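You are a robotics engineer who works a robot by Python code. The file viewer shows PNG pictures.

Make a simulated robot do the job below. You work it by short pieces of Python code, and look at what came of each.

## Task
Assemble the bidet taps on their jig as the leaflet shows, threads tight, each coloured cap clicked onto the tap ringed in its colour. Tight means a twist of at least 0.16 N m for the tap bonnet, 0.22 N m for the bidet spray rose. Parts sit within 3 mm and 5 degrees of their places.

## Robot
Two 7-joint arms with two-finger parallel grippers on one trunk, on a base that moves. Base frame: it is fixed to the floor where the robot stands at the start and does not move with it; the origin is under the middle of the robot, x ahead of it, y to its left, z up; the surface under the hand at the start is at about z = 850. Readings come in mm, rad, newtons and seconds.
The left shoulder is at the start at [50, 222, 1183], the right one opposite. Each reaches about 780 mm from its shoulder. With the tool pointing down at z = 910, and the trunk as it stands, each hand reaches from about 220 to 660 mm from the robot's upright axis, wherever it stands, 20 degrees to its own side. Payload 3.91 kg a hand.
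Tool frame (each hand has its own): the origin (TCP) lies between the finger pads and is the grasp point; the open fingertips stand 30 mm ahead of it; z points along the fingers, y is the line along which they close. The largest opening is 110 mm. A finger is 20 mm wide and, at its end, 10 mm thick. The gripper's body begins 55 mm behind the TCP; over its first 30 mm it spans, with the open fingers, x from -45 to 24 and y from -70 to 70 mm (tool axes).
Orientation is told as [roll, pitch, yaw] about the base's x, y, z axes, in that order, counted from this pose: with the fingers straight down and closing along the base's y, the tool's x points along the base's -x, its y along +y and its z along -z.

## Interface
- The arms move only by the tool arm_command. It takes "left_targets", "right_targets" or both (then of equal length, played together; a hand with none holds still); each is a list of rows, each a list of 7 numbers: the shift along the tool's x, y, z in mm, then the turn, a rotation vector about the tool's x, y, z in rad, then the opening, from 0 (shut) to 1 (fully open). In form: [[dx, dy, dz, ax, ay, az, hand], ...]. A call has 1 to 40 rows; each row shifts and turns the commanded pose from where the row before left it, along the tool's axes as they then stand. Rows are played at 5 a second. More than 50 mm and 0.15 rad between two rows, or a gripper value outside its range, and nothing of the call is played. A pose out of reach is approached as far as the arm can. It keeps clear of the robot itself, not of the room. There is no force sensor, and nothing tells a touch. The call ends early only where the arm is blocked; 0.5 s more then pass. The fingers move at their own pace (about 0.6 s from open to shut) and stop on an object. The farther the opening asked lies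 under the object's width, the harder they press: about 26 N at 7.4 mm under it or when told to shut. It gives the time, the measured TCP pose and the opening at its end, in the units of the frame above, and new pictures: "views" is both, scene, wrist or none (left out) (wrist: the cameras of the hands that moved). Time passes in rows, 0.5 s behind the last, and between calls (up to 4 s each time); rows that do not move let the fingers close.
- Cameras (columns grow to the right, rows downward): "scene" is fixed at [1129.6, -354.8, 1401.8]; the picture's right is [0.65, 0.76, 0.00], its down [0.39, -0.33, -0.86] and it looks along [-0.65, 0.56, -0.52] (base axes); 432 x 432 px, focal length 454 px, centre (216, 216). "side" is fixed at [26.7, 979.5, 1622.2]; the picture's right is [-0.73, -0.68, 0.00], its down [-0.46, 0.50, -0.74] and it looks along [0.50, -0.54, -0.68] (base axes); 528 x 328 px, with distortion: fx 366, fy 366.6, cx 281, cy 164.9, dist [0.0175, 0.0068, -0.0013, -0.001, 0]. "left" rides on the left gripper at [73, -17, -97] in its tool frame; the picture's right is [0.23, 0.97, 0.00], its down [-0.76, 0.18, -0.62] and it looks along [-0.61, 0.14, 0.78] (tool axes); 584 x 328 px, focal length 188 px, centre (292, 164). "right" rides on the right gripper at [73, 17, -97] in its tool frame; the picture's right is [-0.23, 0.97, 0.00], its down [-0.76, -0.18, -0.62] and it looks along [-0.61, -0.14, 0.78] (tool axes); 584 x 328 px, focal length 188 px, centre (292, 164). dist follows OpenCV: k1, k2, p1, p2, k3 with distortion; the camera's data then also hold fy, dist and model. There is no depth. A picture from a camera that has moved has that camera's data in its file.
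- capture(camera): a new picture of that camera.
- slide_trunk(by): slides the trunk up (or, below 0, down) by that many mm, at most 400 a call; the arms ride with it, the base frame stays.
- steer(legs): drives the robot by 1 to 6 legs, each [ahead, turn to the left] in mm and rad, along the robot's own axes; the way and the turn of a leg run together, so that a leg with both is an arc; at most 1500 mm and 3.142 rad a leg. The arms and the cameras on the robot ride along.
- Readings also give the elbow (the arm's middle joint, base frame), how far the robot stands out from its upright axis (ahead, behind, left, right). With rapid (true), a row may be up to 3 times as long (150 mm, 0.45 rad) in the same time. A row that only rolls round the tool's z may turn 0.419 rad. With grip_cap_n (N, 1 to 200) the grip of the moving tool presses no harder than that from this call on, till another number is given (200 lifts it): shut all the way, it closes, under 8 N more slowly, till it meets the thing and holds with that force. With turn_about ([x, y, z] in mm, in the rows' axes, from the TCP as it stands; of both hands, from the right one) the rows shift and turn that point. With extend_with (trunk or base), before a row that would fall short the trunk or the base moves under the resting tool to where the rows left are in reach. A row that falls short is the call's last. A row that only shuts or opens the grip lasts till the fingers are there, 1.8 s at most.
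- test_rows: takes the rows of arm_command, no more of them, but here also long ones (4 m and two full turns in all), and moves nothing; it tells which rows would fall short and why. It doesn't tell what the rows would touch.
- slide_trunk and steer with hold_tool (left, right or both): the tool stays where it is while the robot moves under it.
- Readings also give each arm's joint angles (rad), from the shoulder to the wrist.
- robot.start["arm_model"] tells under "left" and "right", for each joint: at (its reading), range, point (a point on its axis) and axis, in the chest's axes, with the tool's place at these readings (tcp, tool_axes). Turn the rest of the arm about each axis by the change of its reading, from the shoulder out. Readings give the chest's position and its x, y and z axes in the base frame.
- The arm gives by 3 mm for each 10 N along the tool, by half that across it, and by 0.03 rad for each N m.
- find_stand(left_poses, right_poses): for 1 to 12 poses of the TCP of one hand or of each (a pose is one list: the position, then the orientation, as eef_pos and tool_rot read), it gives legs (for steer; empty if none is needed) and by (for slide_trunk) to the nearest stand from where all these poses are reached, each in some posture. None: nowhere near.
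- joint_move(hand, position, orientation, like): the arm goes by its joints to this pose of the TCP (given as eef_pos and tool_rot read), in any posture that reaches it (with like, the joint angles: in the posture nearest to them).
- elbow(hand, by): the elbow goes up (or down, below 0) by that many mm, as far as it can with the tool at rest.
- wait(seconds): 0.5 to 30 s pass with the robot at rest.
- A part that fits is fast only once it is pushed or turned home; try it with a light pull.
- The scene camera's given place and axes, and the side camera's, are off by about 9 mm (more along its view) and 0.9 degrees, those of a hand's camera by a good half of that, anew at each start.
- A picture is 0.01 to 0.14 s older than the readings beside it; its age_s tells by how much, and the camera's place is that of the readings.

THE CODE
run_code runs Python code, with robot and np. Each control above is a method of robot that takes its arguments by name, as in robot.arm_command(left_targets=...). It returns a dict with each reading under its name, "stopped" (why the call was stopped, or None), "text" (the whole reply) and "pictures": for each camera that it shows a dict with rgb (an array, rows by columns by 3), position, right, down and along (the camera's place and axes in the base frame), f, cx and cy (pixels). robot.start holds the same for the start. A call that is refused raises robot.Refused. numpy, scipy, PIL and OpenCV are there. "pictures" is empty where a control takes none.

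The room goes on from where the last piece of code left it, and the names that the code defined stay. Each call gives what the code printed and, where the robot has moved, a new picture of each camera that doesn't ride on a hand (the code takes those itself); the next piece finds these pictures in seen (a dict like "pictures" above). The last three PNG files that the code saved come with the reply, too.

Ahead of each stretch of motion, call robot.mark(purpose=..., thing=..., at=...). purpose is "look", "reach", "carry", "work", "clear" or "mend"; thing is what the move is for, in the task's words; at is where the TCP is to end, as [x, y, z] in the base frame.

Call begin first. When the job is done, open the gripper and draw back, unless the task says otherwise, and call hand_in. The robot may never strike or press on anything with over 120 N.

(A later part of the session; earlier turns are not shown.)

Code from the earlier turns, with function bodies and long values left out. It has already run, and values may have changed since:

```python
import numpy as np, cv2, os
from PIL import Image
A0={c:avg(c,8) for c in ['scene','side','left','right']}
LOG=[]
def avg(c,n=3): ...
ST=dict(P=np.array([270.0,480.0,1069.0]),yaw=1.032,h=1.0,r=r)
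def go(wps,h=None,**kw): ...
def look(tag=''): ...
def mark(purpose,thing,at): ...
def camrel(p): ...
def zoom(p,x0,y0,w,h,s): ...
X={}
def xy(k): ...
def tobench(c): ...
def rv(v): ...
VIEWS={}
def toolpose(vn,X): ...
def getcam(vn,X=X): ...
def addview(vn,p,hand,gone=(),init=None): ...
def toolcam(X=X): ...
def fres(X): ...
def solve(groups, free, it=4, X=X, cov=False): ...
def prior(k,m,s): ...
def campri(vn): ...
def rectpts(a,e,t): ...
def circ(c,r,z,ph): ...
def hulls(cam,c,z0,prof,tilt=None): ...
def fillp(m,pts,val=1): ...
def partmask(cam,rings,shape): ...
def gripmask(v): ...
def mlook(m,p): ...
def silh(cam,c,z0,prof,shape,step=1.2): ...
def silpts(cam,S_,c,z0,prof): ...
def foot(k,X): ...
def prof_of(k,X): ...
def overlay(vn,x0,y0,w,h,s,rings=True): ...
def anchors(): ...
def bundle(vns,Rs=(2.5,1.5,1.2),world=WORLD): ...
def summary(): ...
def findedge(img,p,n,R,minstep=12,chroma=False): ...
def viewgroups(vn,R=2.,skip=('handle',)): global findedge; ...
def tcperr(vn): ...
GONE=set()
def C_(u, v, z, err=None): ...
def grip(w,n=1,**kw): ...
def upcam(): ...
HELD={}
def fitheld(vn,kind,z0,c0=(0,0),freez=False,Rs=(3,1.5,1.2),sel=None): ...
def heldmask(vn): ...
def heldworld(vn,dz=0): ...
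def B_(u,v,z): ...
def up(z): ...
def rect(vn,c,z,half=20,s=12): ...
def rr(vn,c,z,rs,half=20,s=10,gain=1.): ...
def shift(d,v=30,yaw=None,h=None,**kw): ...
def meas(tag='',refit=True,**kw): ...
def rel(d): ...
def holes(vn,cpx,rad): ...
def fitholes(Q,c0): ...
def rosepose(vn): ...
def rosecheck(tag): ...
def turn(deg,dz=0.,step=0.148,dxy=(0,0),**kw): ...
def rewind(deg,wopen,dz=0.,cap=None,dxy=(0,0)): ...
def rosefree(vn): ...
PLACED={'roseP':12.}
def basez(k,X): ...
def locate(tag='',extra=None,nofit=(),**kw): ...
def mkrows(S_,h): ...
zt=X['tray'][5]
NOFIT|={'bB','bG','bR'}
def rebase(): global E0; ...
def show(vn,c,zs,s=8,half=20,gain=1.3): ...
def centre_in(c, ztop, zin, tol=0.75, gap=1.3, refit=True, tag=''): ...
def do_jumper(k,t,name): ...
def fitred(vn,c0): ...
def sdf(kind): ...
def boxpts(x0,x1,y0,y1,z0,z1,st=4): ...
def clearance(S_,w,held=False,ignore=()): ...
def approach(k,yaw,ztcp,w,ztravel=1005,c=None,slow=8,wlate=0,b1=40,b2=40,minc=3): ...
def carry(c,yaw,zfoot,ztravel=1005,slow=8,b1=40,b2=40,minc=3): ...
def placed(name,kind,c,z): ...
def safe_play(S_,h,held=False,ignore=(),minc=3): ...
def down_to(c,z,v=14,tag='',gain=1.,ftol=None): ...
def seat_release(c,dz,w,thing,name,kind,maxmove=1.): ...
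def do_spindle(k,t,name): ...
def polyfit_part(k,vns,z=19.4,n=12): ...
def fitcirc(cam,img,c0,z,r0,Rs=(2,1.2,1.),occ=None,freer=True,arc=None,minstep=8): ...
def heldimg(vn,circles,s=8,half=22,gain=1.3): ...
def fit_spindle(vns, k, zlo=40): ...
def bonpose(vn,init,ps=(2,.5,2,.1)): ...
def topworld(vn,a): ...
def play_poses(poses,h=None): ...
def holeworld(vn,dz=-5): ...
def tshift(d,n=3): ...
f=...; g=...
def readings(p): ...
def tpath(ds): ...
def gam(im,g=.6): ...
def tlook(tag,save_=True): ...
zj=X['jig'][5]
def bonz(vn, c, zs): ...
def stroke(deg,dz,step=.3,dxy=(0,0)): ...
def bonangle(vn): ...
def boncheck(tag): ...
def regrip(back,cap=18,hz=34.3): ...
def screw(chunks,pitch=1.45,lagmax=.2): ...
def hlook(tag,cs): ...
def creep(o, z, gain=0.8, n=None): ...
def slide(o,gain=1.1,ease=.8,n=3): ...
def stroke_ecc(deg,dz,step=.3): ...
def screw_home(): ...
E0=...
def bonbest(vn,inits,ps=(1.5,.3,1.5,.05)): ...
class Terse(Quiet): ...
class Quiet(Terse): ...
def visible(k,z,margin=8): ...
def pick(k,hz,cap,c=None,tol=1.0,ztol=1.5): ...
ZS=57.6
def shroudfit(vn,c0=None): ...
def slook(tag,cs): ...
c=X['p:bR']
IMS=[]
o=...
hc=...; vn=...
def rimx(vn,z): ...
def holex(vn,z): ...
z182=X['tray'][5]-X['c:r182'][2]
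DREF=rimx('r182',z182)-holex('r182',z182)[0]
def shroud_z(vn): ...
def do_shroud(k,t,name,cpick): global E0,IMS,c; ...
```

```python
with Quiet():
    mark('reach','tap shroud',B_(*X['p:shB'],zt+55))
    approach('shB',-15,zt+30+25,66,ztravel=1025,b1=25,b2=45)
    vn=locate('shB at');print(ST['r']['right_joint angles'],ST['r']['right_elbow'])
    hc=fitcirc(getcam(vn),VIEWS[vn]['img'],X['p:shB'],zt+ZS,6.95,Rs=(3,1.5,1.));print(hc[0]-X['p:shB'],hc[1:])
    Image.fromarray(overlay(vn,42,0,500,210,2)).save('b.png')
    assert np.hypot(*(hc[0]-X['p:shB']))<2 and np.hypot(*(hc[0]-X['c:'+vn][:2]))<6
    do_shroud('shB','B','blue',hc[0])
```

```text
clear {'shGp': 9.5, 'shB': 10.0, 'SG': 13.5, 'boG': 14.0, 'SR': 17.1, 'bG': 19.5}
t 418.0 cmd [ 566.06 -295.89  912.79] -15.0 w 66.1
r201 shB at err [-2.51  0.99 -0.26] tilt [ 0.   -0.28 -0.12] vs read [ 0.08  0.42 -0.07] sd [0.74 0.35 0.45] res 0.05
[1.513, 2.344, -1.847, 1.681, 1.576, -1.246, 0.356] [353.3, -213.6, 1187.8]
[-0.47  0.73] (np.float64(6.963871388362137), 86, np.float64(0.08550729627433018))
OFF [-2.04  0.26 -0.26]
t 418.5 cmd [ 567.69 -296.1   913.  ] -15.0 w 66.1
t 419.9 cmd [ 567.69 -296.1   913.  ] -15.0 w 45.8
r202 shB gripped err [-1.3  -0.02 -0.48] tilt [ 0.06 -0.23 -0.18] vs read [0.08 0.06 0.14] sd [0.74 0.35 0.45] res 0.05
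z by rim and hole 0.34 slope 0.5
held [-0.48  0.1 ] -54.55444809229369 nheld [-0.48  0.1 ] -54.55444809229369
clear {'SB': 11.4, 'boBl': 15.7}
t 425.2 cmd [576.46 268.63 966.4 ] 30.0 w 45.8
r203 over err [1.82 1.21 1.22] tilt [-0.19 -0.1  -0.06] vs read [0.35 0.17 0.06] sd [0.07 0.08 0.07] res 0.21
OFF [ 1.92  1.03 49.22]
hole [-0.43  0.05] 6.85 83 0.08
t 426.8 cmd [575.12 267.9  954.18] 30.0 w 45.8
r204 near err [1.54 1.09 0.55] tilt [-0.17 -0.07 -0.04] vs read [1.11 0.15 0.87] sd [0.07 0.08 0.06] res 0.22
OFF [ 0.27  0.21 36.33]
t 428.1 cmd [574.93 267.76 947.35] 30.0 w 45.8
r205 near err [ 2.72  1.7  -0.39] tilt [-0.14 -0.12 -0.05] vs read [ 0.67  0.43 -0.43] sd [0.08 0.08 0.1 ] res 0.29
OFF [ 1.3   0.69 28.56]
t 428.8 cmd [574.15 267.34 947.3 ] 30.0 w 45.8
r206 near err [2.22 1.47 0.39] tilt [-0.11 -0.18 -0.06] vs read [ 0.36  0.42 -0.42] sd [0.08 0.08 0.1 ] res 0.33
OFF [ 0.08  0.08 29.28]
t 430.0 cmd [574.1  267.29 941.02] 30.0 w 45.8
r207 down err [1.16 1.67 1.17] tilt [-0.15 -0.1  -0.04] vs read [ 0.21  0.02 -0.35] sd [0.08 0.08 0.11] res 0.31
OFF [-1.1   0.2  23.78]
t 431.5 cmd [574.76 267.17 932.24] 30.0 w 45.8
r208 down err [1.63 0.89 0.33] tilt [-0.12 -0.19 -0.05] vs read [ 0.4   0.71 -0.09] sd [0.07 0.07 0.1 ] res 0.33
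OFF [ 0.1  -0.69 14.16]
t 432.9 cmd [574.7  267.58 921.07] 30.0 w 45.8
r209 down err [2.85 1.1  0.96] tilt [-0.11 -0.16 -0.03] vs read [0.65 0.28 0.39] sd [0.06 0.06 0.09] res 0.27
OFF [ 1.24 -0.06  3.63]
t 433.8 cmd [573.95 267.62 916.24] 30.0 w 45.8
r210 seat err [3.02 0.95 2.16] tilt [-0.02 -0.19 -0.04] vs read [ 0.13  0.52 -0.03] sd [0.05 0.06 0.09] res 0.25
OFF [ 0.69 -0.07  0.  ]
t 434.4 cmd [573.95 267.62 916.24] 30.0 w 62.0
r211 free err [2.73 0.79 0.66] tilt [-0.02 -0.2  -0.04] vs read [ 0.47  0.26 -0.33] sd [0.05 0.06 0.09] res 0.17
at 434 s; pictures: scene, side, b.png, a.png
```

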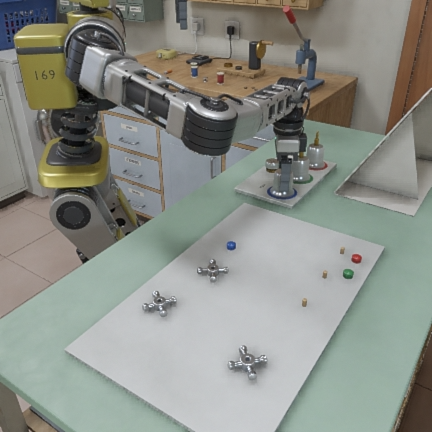

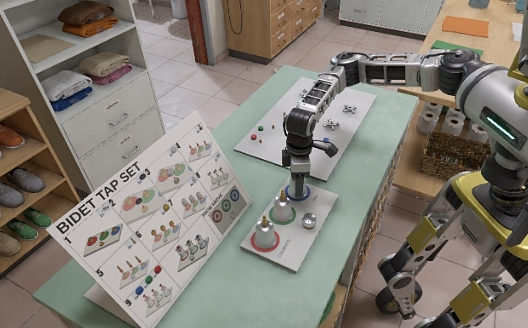

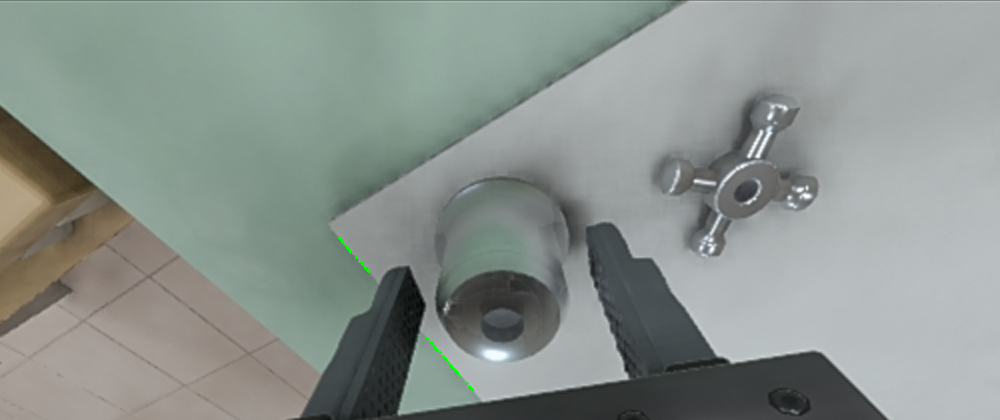

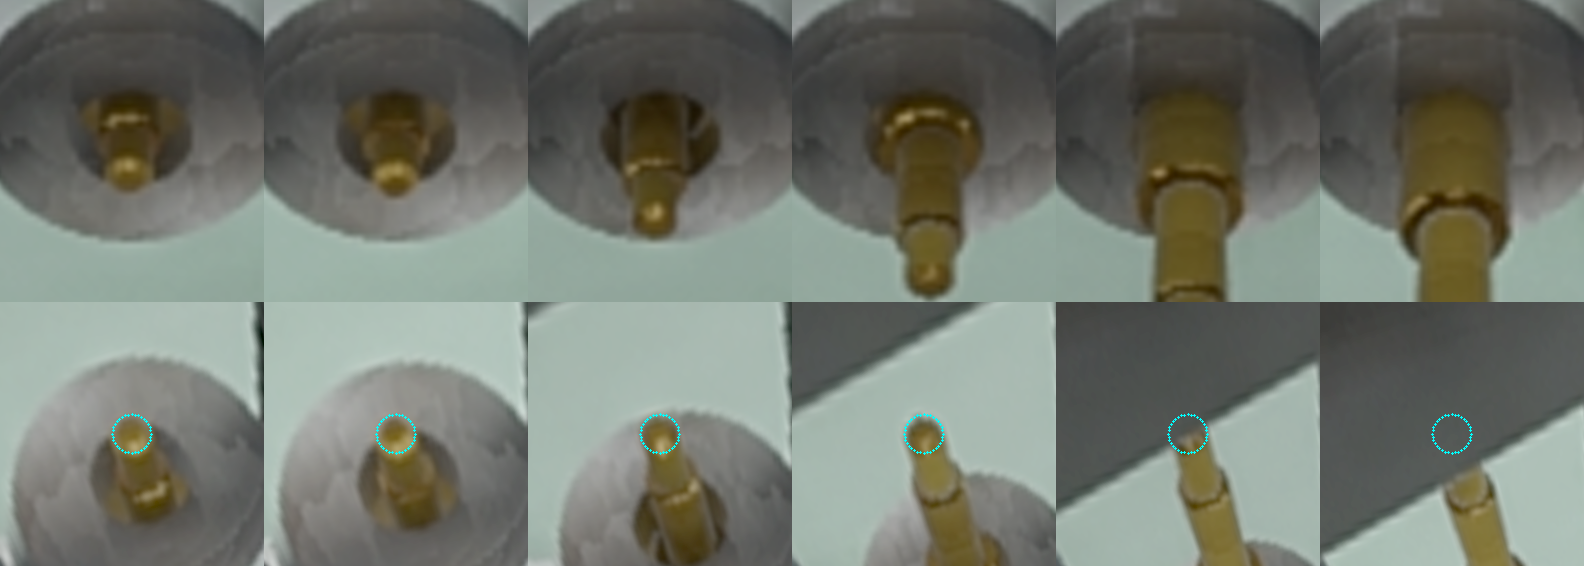

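```python
rows_=[]
for k in('H1','H2','H3'):
    vs=[v_ for v_ in visible(k,zt+10,25) if np.hypot(*v_[2])<1.2];print(k,vs[:9])
    sel=[];
    for v_ in vs:
        if all(np.hypot(*(np.array(v_[2])-s[2]))>.1 for s in sel): sel.append(v_)
    sel=sel[:3];print('  use',sel)
    ims=[rr(v_[0],X['p:'+k],zt+13,[4,10,28],34,6,1.) for v_ in sel];ims+=[np.zeros_like(ims[0])]*(3-len(ims))
    rows_.append(np.hstack(ims))
Image.fromarray(np.vstack(rows_)).save('a.png')
# leaflet's top view, straightened
v=VIEWS['r85'];cam=getcam('r85')
q=[(50+1437/3,75/3),(50+1125/3,177/3)]
B0=np.array([679.,350,853.8]);dn=np.array([830.-679,0,1115-853.8]);dn/=np.linalg.norm(dn);nn=np.cross(dn,[0,1,0])
def leaf(vn,v0,v1,s0,s1,s=7):
    a=np.arange(s1,s0,-1/s);b=np.arange(v1,v0,-1/s);P_=B0+a[:,None,None]*dn+(b[None,:,None]-350)*np.array([0,1,0]);q=getcam(vn).proj(P_).astype(np.float32)-.5
    return cv2.remap(VIEWS[vn]['p']['rgb'],q[...,0],q[...,1],cv2.INTER_CUBIC)
Image.fromarray(np.hstack([leaf('r85',355,460,0,100),leaf('r133',355,460,0,100)])).save('b.png')
```

```text
H1 [('r2', 333, [0.26, -0.65]), ('r0', 417, [0.97, 0.03])]
  use [('r2', 333, [0.26, -0.65]), ('r0', 417, [0.97, 0.03])]
H2 [('r155', 150, [-0.67, 0.3]), ('r156', 154, [-0.68, 0.29]), ('r202', 174, [0.58, 0.4]), ('r201', 175, [0.6, 0.39]), ('r2', 410, [0.17, -1.11]), ('r0', 416, [0.88, -0.39])]
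  use [('r155', 150, [-0.67, 0.3]), ('r202', 174, [0.58, 0.4]), ('r2', 410, [0.17, -1.11])]
H3 [('r5', 172, [0.32, -1.02]), ('r6', 173, [0.32, -1.02]), ('r4', 180, [0.31, -0.95]), ('r30', 189, [0.7, -0.66]), ('r29', 196, [0.64, -0.62]), ('r3', 215, [0.22, -0.64]), ('r74', 225, [0.37, -1.02]), ('r75', 225, [0.39, -1.03])]
  use [('r5', 172, [0.32, -1.02]), ('r30', 189, [0.7, -0.66]), ('r3', 215, [0.22, -0.64])]
at 434 s; pictures: a.png, b.png
```

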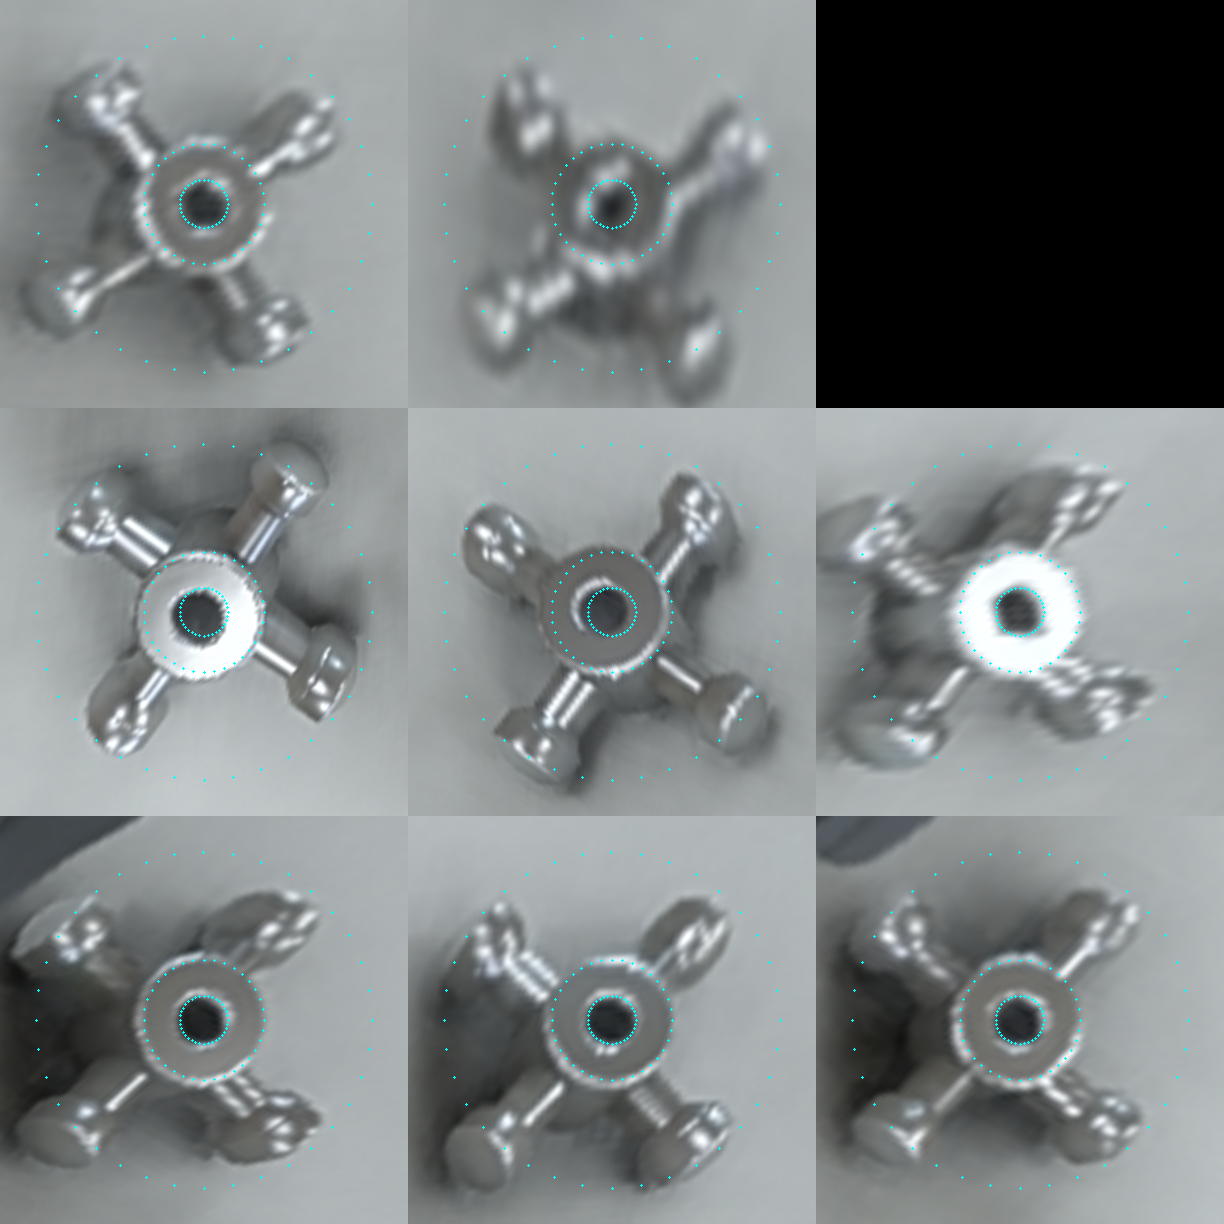

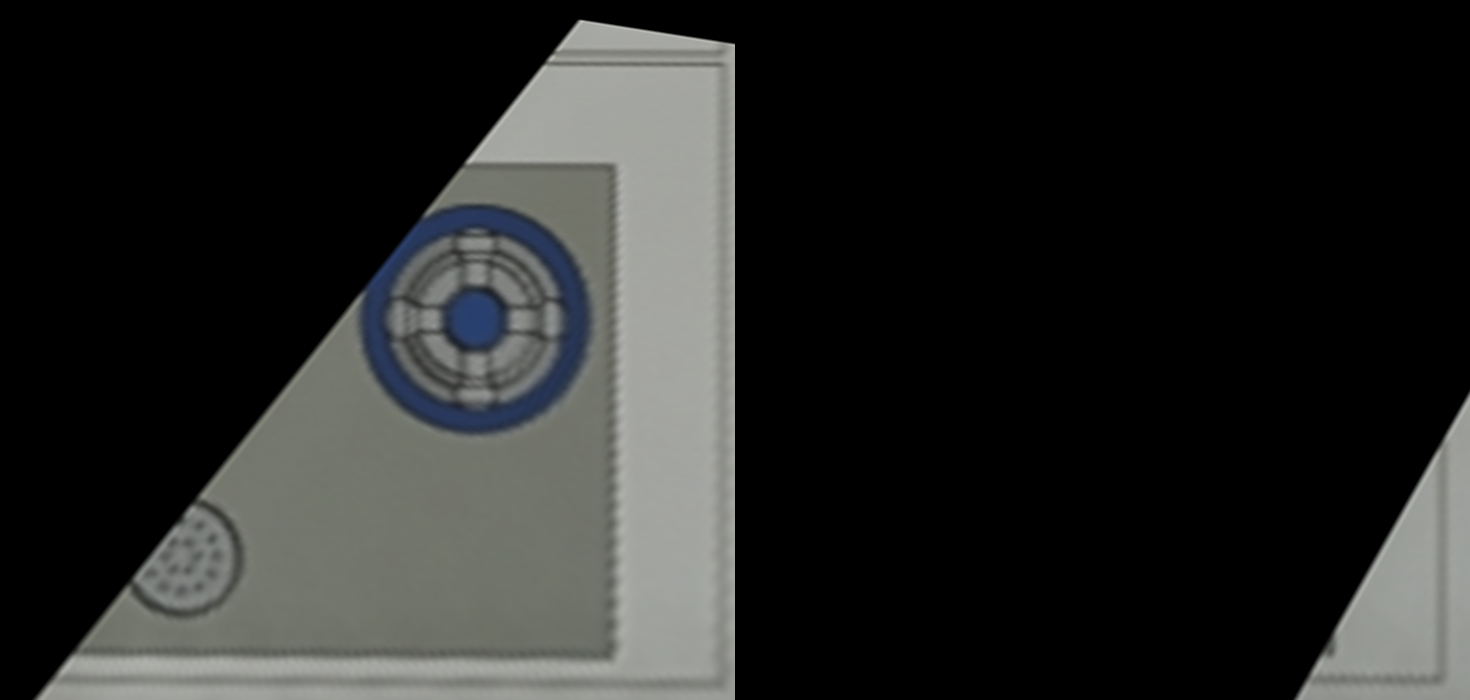

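```python
for v_ in('r185','r196','r206'): print(v_,[(k,len(e),round(float(np.median(np.abs(f(X))))*.25,2)) for k,e,f in VIEWS[v_]['dbg']])
Image.fromarray(overlay('r206',0,0,584,215,2.6)).save('a.png')
for k,vs in(('H1',['r2','r0']),('H2',['r155','r202','r201','r2']),('H3',['r5','r30','r29','r3'])):
    for z in(12.5,13.5):
        print(k,z,[(np.round((f:=fitcirc(getcam(v_),VIEWS[v_]['img'],X['p:'+k],zt+z,10.6,Rs=(1.5,1.)))[0]-X['p:'+k],2).tolist(),round(f[1],1),np.round((g:=fitcirc(getcam(v_),VIEWS[v_]['img'],X['p:'+k],zt+z,4.2,Rs=(1.2,1.)))[0]-X['p:'+k],2).tolist(),round(g[1],1)) for v_ in vs])
```

```text
r185 [('cR', 24, 0.08), ('tray1', 36, 0.18), ('jig1', 129, 0.08), ('jig2', 4, 0.33), ('jig3', 92, 0.22), ('ringB', 100, 0.08), ('ringG', 140, 0.13), ('ringR', 86, 0.08)]
r196 [('cR', 48, 0.16), ('cG', 51, 0.16), ('tray1', 71, 0.17), ('jig1', 60, 0.16), ('jig2', 64, 0.1), ('jig3', 108, 0.25), ('ringB', 140, 0.09), ('ringG', 92, 0.09), ('ringR', 61, 0.24)]
r206 [('cR', 13, 0.22), ('cG', 40, 0.12), ('tray1', 68, 0.21), ('jig0', 99, 0.82), ('jig2', 79, 0.93), ('jig3', 96, 0.69), ('ringB', 89, 0.09), ('ringG', 72, 0.11), ('ringR', 68, 0.2)]
H1 12.5 [([-0.76, 0.92], np.float64(10.5), [-0.21, -0.31], np.float64(3.4)), ([-0.51, -0.56], np.float64(11.2), [-0.26, -0.1], np.float64(2.7))]
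H1 13.5 [([-1.08, 1.53], np.float64(10.5), [-0.47, 0.34], np.float64(3.4)), ([0.88, 0.63], np.float64(9.7), [-1.22, -0.14], np.float64(2.7))]
H2 12.5 [([-0.8, 0.72], np.float64(10.6), [0.01, -0.15], np.float64(4.4)), ([0.57, 1.14], np.float64(10.7), [0.46, 1.63], np.float64(4.0)), ([0.13, 1.26], np.float64(10.6), [-0.18, 1.89], np.float64(4.0)), ([-0.21, -0.07], np.float64(10.4), [0.11, -0.17], np.float64(3.8))]
H2 13.5 [([-0.17, 0.41], np.float64(10.6), [-0.57, 0.84], np.float64(4.3)), ([0.04, 0.74], np.float64(10.6), [-0.14, 1.24], np.float64(3.9)), ([-0.36, 0.84], np.float64(10.5), [-0.04, 0.53], np.float64(4.4)), ([-0.36, 1.05], np.float64(10.4), [-0.06, 0.95], np.float64(3.8))]
H3 12.5 [([0.15, 0.32], np.float64(10.9), [0.07, 0.04], np.float64(3.8)), ([-0.75, 0.51], np.float64(10.6), [0.17, -0.07], np.float64(3.8)), ([-0.72, 0.4], np.float64(10.6), [0.22, -0.2], np.float64(3.7)), ([-0.45, 0.46], np.float64(10.9), [-0.18, 0.07], np.float64(3.7))]
H3 13.5 [([-0.17, 1.35], np.float64(10.9), [0.49, 0.04], np.float64(4.5)), ([0.38, 0.56], np.float64(10.3), [-0.55, 0.59], np.float64(3.8)), ([0.46, 0.46], np.float64(10.3), [-0.44, 0.43], np.float64(3.6)), ([-0.48, 0.79], np.float64(11.1), [-0.4, 0.72], np.float64(3.6))]
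at 434 s; pictures: a.png
```

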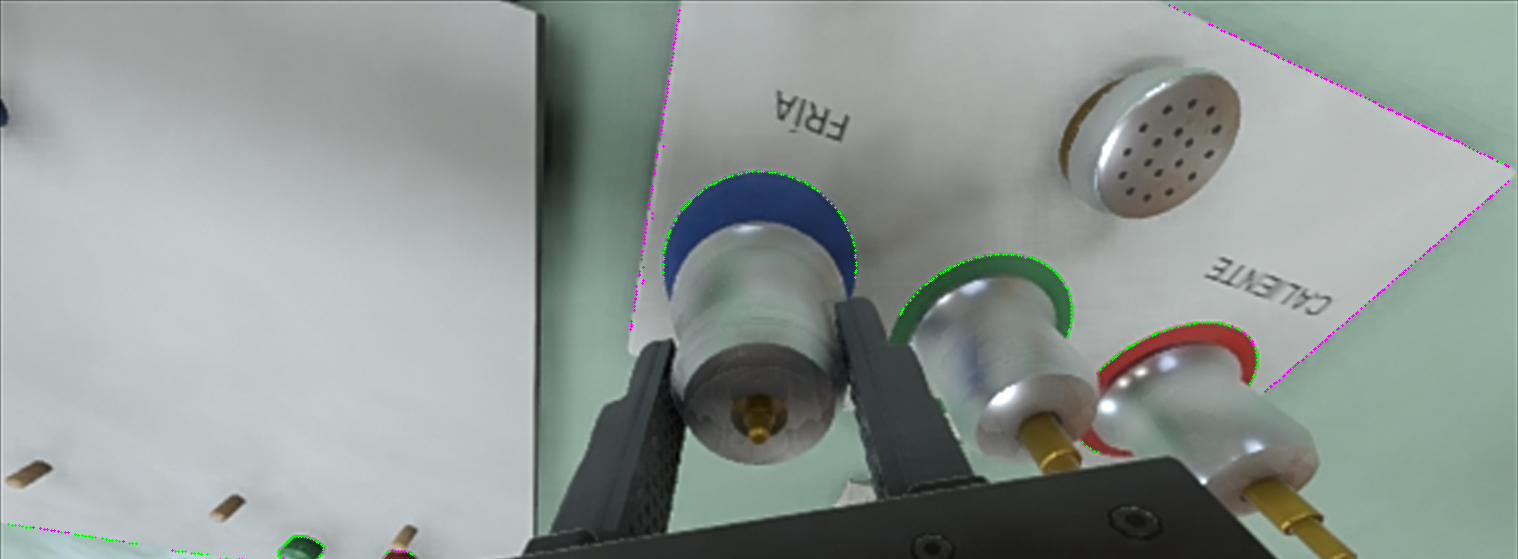

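```python
A3={c_:avg(c_,6) for c_ in ['scene','side']}
for nm in('scene','side'):
    cam=getcam(nm);out=[]
    for t in 'BGR':
        res_=[]
        for img in(A0[nm]['rgbf'],A3[nm]['rgbf']):
            img=img.astype(np.float32);d=cam.C[:2]-X['ring'+t];a0=np.arctan2(d[1],d[0])
            res_.append(fitcirc(cam,img,X['ring'+t],zj,36.75,Rs=(1.2,1.),freer=False,arc=(a0-1.7,a0+1.7))[0])
        out.append((t,np.round(res_[1]-res_[0],2).tolist()))
    print(nm,out)
def relocate(vn,keep):
    for R in(2,1.5,1.2):
        G=viewgroups(vn,R);names_=[d[0] for d in VIEWS[vn]['dbg']]
        G=[(g[0],g[1],3.,g[3]) for g,n_ in zip(G,names_) if n_.startswith(keep)]
        s=solve([campri(vn)]+G,['c:'+vn],3,cov=True)
    print(vn,X['c:'+vn][:3],X['c:'+vn][:3]-VIEWS[vn]['meas'][:3],np.degrees(X['c:'+vn][3:]-VIEWS[vn]['meas'][3:]),s['c:'+vn][:3],[(k,round(float(np.median(f(X)))*.25,2),round(float(np.median(np.abs(f(X))))*.25,2)) for k,e,f in VIEWS[vn]['dbg']])
for v_ in('r45','r76','r206','r211','r196'):
    o_=X['c:'+v_].copy();print(o_[:3]);relocate(v_,('jig','ring'));X['c:'+v_]=o_
```

```text
scene [('B', [0.13, -0.39]), ('G', [-0.35, -1.15]), ('R', [-0.1, -1.41])]
side [('B', [-0.27, -0.13]), ('G', [-0.07, 0.11]), ('R', [0.06, 0.02])]
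[576.77 269.51 946.53]
r45 [576.91 269.41 945.21] [ 0.7   1.25 -0.99] [ 0.3  -0.04 -0.08] [0.1  0.07 0.12] [('boA', -0.48, 0.62), ('S1', -0.17, 0.17), ('S2', 0.23, 0.42), ('cG', -0.01, 0.51), ('S3', 0.13, 0.15), ('tray1', 0.35, 0.81), ('jig0', -0.31, 0.31), ('jig1', 0.09, 0.17), ('jig2', 0.6, 0.6), ('jig3', 0.35, 0.35), ('ringB', -0.1, 0.17), ('ringG', -0.08, 0.09), ('ringR', -0.24, 0.24)]
[575.08 269.28 966.35]
r76 [575.35 269.17 965.12] [ 0.95 -0.35 -1.25] [ 0.29 -0.03 -0.1 ] [0.12 0.09 0.14] [('boA', -0.49, 0.58), ('cB', -0.24, 0.35), ('cR', -0.2, 0.32), ('cG', -0.52, 0.77), ('tray1', -0.93, 0.93), ('jig0', -0.47, 0.47), ('jig1', 0.07, 0.17), ('jig2', 0.6, 0.6), ('jig3', 0.39, 0.39), ('ringB', -0.12, 0.15), ('ringG', -0.1, 0.11), ('ringR', -0.25, 0.25)]
[576.37 268.81 947.68]
r206 [576.65 268.64 946.47] [ 0.64  0.26 -1.63] [ 0.41  0.02 -0.07] [0.11 0.08 0.15] [('cR', -0.52, 0.52), ('cG', 0.01, 0.23), ('tray1', 0.42, 0.54), ('jig0', -0.34, 0.34), ('jig2', 0.42, 0.42), ('jig3', 0.3, 0.3), ('ringB', -0.01, 0.21), ('ringG', -0.09, 0.1), ('ringR', -0.3, 0.3)]
[576.68 268.41 916.91]
r211 [576.81 268.52 915.87] [ 0.6   0.37 -1.37] [ 0.29 -0.14 -0.03] [0.08 0.06 0.12] [('cG', 0.18, 0.45), ('tray1', 0.31, 0.64), ('jig0', -0.32, 0.32), ('jig1', -0.4, 0.4), ('jig2', 0.54, 0.54), ('jig3', 0.45, 0.45), ('ringB', -0.11, 0.16), ('ringG', -0.07, 0.13), ('ringR', -0.28, 0.28)]
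[574.44 363.1  942.28]
r196 [574.56 363.01 942.22] [ 0.22 -0.51  0.25] [0.14 0.04 0.05] [0.09 0.08 0.06] [('cR', 0.12, 0.27), ('cG', -0.06, 0.32), ('tray1', -0.49, 0.5), ('jig0', -1.54, 1.54), ('jig1', -0.21, 0.21), ('jig2', 0.01, 0.1), ('jig3', 0.21, 0.21), ('ringB', 0.02, 0.08), ('ringG', -0.03, 0.08), ('ringR', -0.14, 0.22)]
at 434 s; pictures: none, as the robot has not moved
```

```python
import inspect
print(ST['P'],ST['yaw'],ST['h'],E0,ST['r']['right_joint angles'])
print(GONE,PLACED,NOFIT)
print({k:v for k,v in X.items() if k.startswith('k:')})
a=robot.capture(camera='scene');b=robot.capture(camera='side');cc=robot.capture(camera='right')
from PIL import Image
Image.fromarray(a['pictures']['scene']['rgb']).resize((864,864),Image.BICUBIC).save('a.png')
Image.fromarray(b['pictures']['side']['rgb']).resize((1056,656),Image.BICUBIC).save('b.png')
Image.fromarray(cc['pictures']['right']['rgb']).resize((1168,656),Image.BICUBIC).save('c.png')
```

```text
[483.98 412.76 916.91] 0.7941248096574198 0.5636363636363636 [0. 0. 0.] [1.215, 0.857, -1.347, 1.714, 1.333, -1.555, 1.072]
{'S1', 'boA', 'S2', 'J3', 'W', 'rose', 'shB', 'J1', 'J2', 'boC', 'boB', 'S3', 'shA', 'shC'} {'roseP': 12.0, 'JR': 8.0, 'JG': 8.0, 'JB': 8.0, 'SR': np.float64(12.991816458171002), 'SG': 13.0, 'SB': 13.0, 'boR': 16.5, 'boG': 16.4, 'boBl': 16.2, 'shR': 0.0, 'shGp': 0.0, 'shBp': 0.0} {'shR', 'bR', 'JR', 'JG', 'boBl', 'shB', 'bG', 'shBp', 'fl', 'SR', 'roseP', 'boG', 'boR', 'shA', 'SB', 'SG', 'bB', 'shGp', 'JB', 'shC'}
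{'k:washer': array([15.89,  5.04,  6.  ]), 'k:jumper': array([ 9.66,  4.73,  3.95, 26.74]), 'k:spindle': array([ 9.75, 25.65,  5.87, 61.04,  3.68, 75.45,  2.54, 82.38]), 'k:bonnet': array([18.67, 19.6 , 11.83, 28.8 ,  6.  ]), 'k:shroud': array([29.62, 23.73, 23.01, 23.2 , 22.6 , 19.29, 57.8 ,  6.  ]), 'k:cap': array([9.4 , 9.66, 5.  , 9.5 ]), 'k:rose': array([19.05, 13.66, 15.47, 16.15]), 'k:body': array([13.2,  8. , 13.1, 26. , 10.5]), 'k:stub': array([16.09,  5.88,  5.26, 20.68]), 'k:handle': array([27. , 14.4])}
at 434 s; pictures: a.png, b.png, c.png
```

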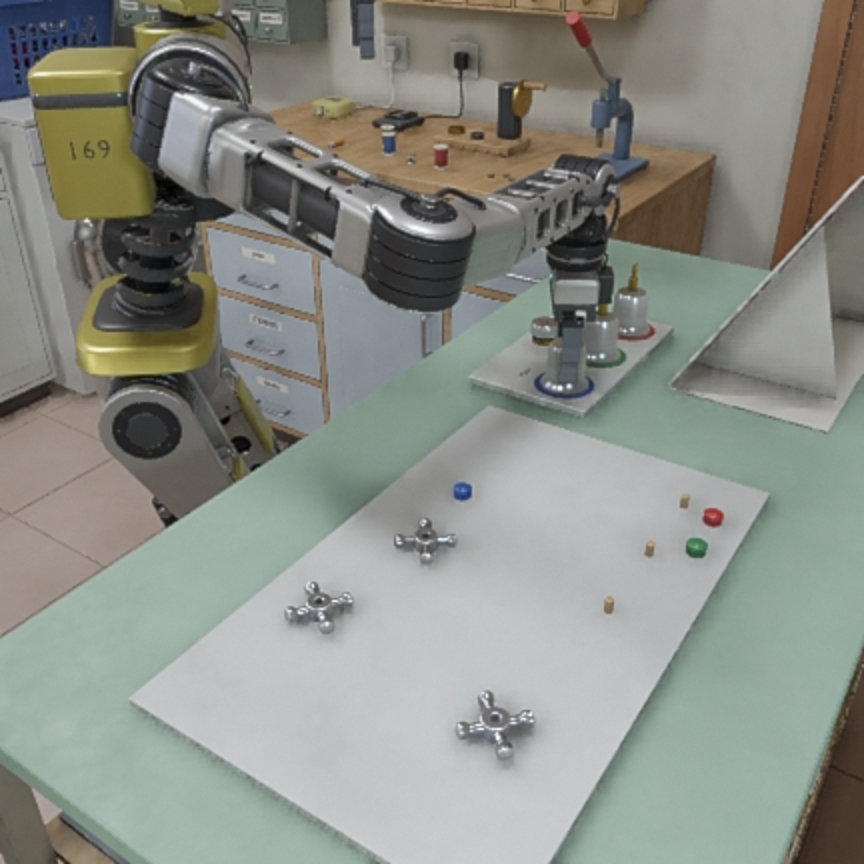

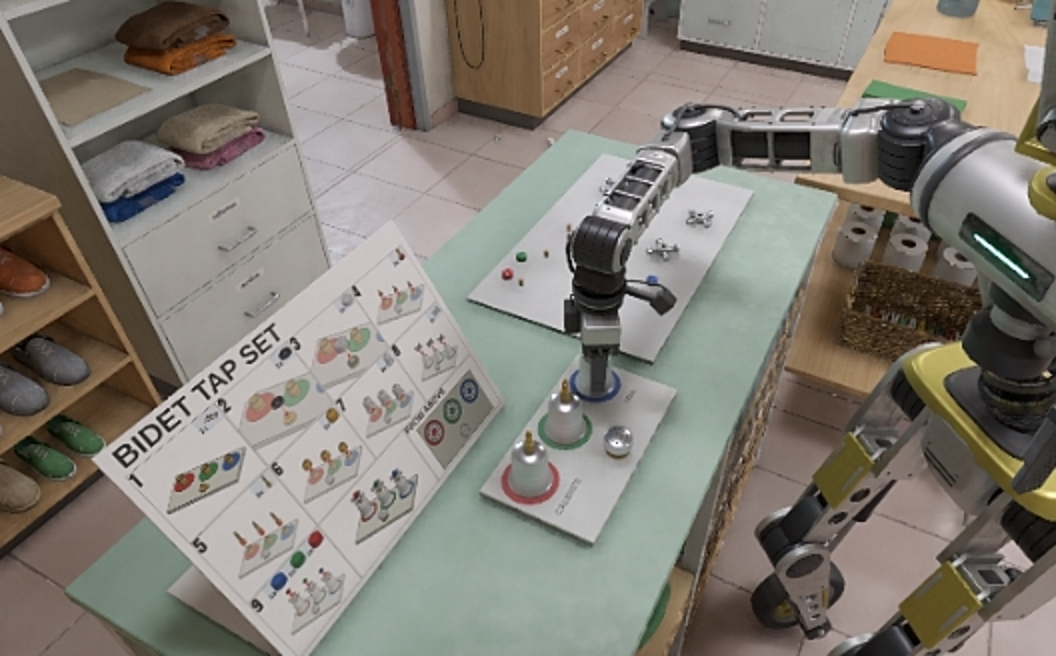

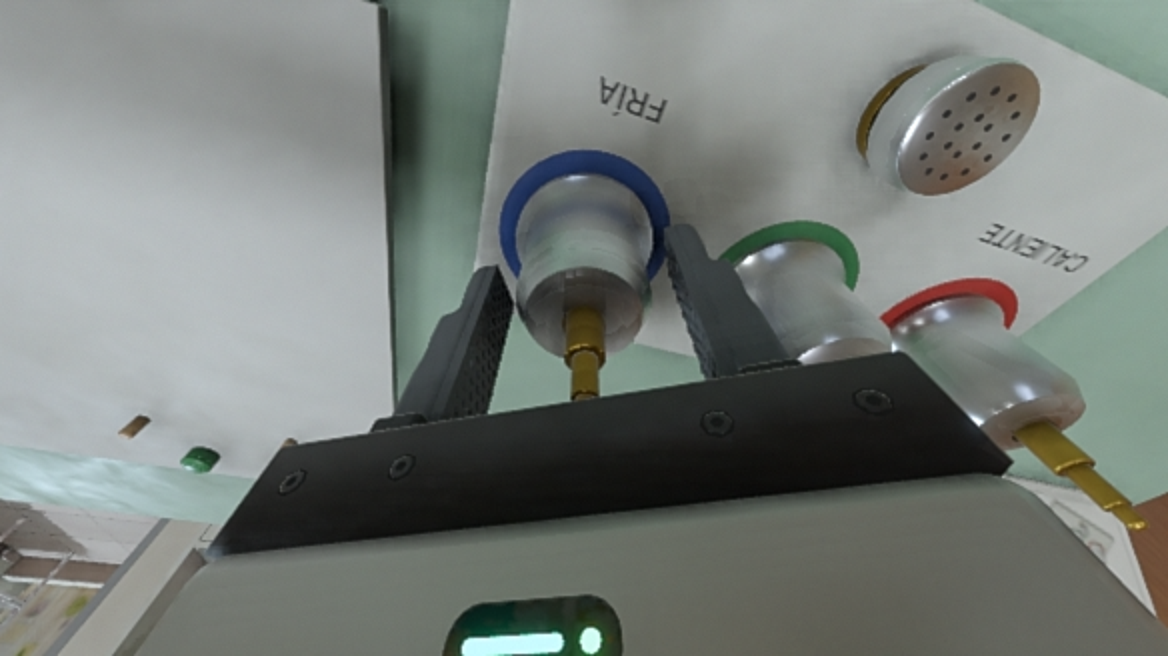

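```python
mark('reach','cross handle',B_(*X['p:H1'],zt+31))
approach('H1',35.5,zt+31+15,72,ztravel=1020,b1=25,wlate=45)
vn=locate('H1 hover')
print(X['c:'+vn][:3],X['p:H1'])
Image.fromarray(gam(zoom(LOG[-1],0,0,584,328,2),.8)).save('a.png')
Image.fromarray(np.hstack([gam(zoom(LOG[-1],225,60,130,110,6),.8),gam(rr(vn,X['p:H1'],zt+6.5,[28.5],33,10,1.),.8)])).save('b.png')
```

```text
clear {'shBp': 7.5, 'H1': 9.1, 'boBl': 12.0, 'SB': 12.5, 'SG': 16.3, 'bB': 17.5}
t 438.6 cmd [609.19 -79.86 903.79] 35.5 err(uvz) [-0.92 -0.41 -0.89] rot [-0.08  0.36 -0.12] w 71.8 q [1.183, 1.901, -1.62, 1.969, 1.525, -1.143, 0.218] chest z 1186.9 
r212 H1 hover tcp [608.93 -80.64 904.01] err [-0.26 -0.78  0.22] tilt [-0.09  0.24 -0.13] vs read [ 0.61 -0.1   0.5 ] sd [0.08 0.15 0.12] res 0.09 ['cB', 'tray0', 'tray1', 'tray2', 'tray3', 'jig1', 'ringB']
[608.93 -80.64 904.01] [609.19 -79.86]
at 439 s; pictures: scene, side, a.png, b.png
```

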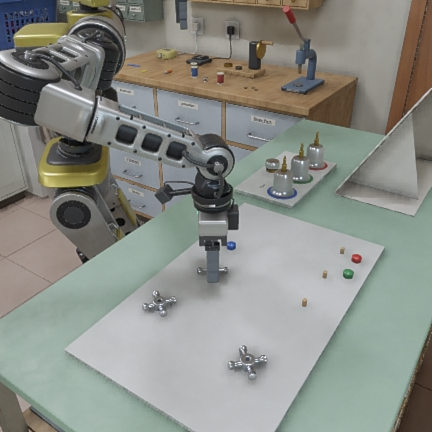

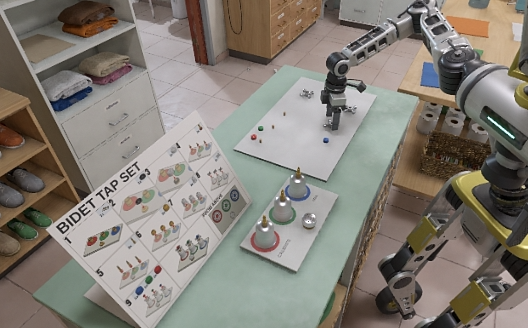

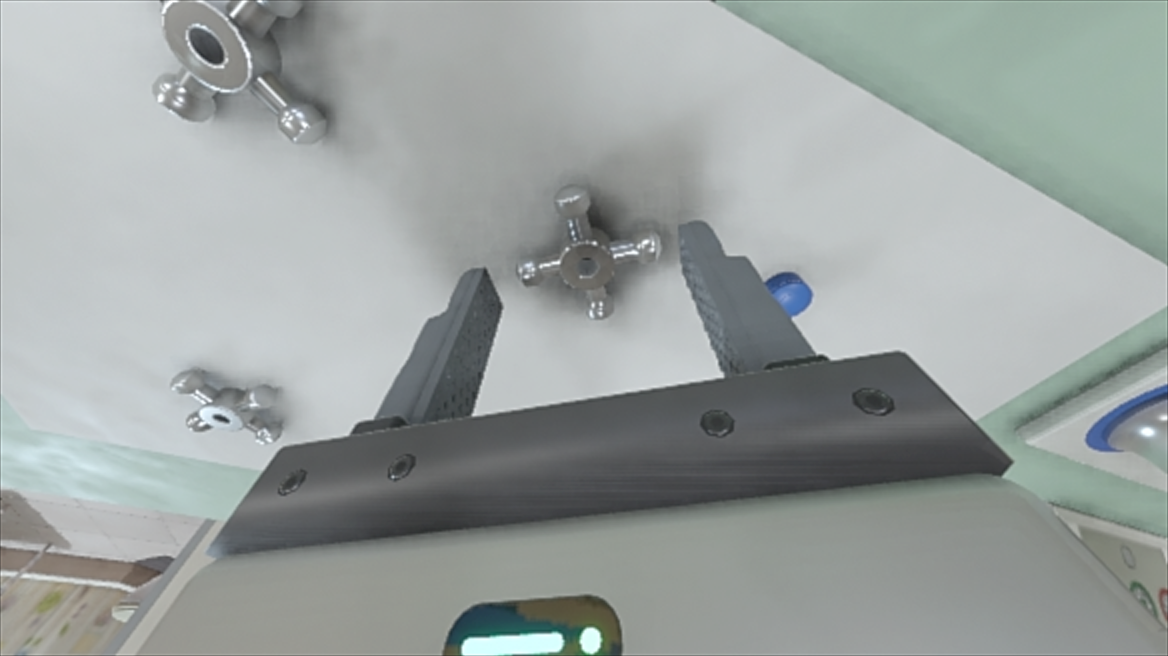

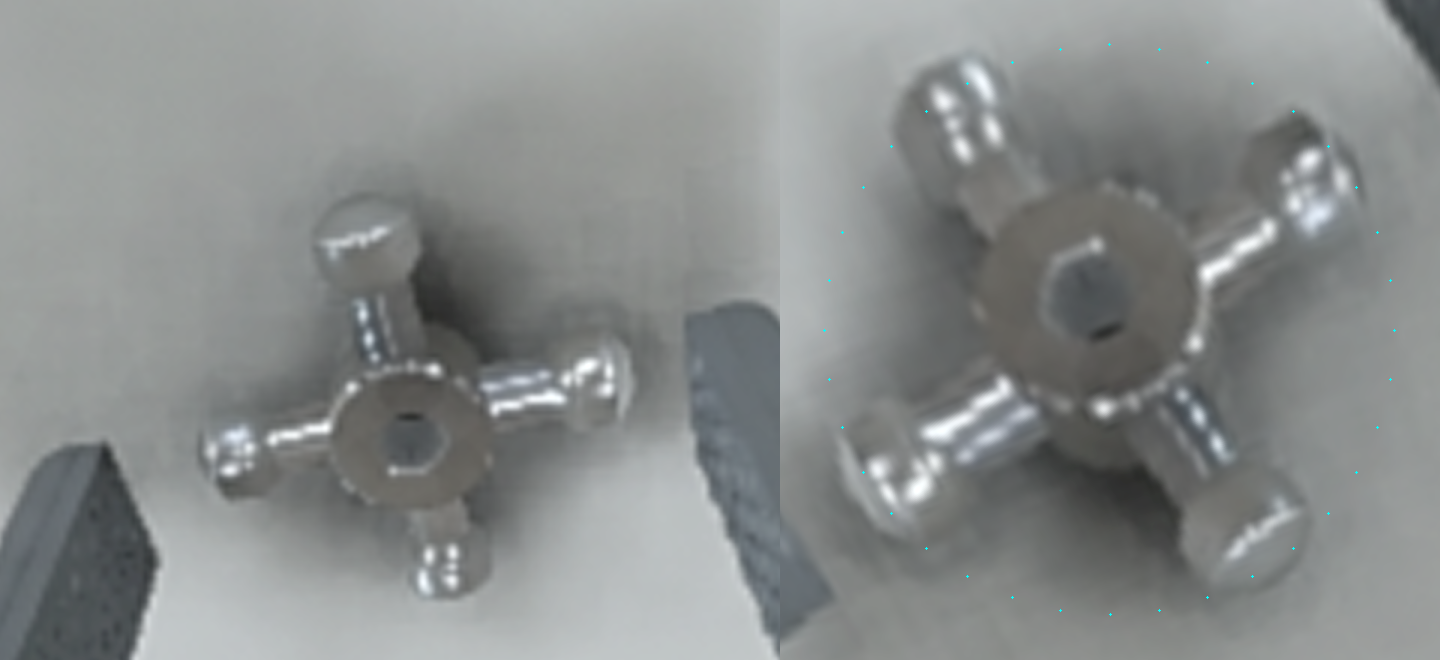

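```python
p=avg('right',8)
Image.fromarray(np.hstack([gam(zoom(p,70,0,80,70,10),.8),gam(zoom(p,275,115,40,35,20),.8)])).save('a.png')
Image.fromarray(np.hstack([gam(rr(vn,X['p:H1'],zt+13,[],14,25,1.),.8),gam(rr(vn,X['p:H2'],zt+13,[],14,25,1.),.8)])).save('b.png')
q=LOG[-2]
Image.fromarray(np.hstack([gam(zoom(q,272,145,40,60,12),.7),gam(zoom(q,500,205,80,60,12),.7)])).save('c.png')
```

```text
at 439 s; pictures: a.png, b.png, c.png
```

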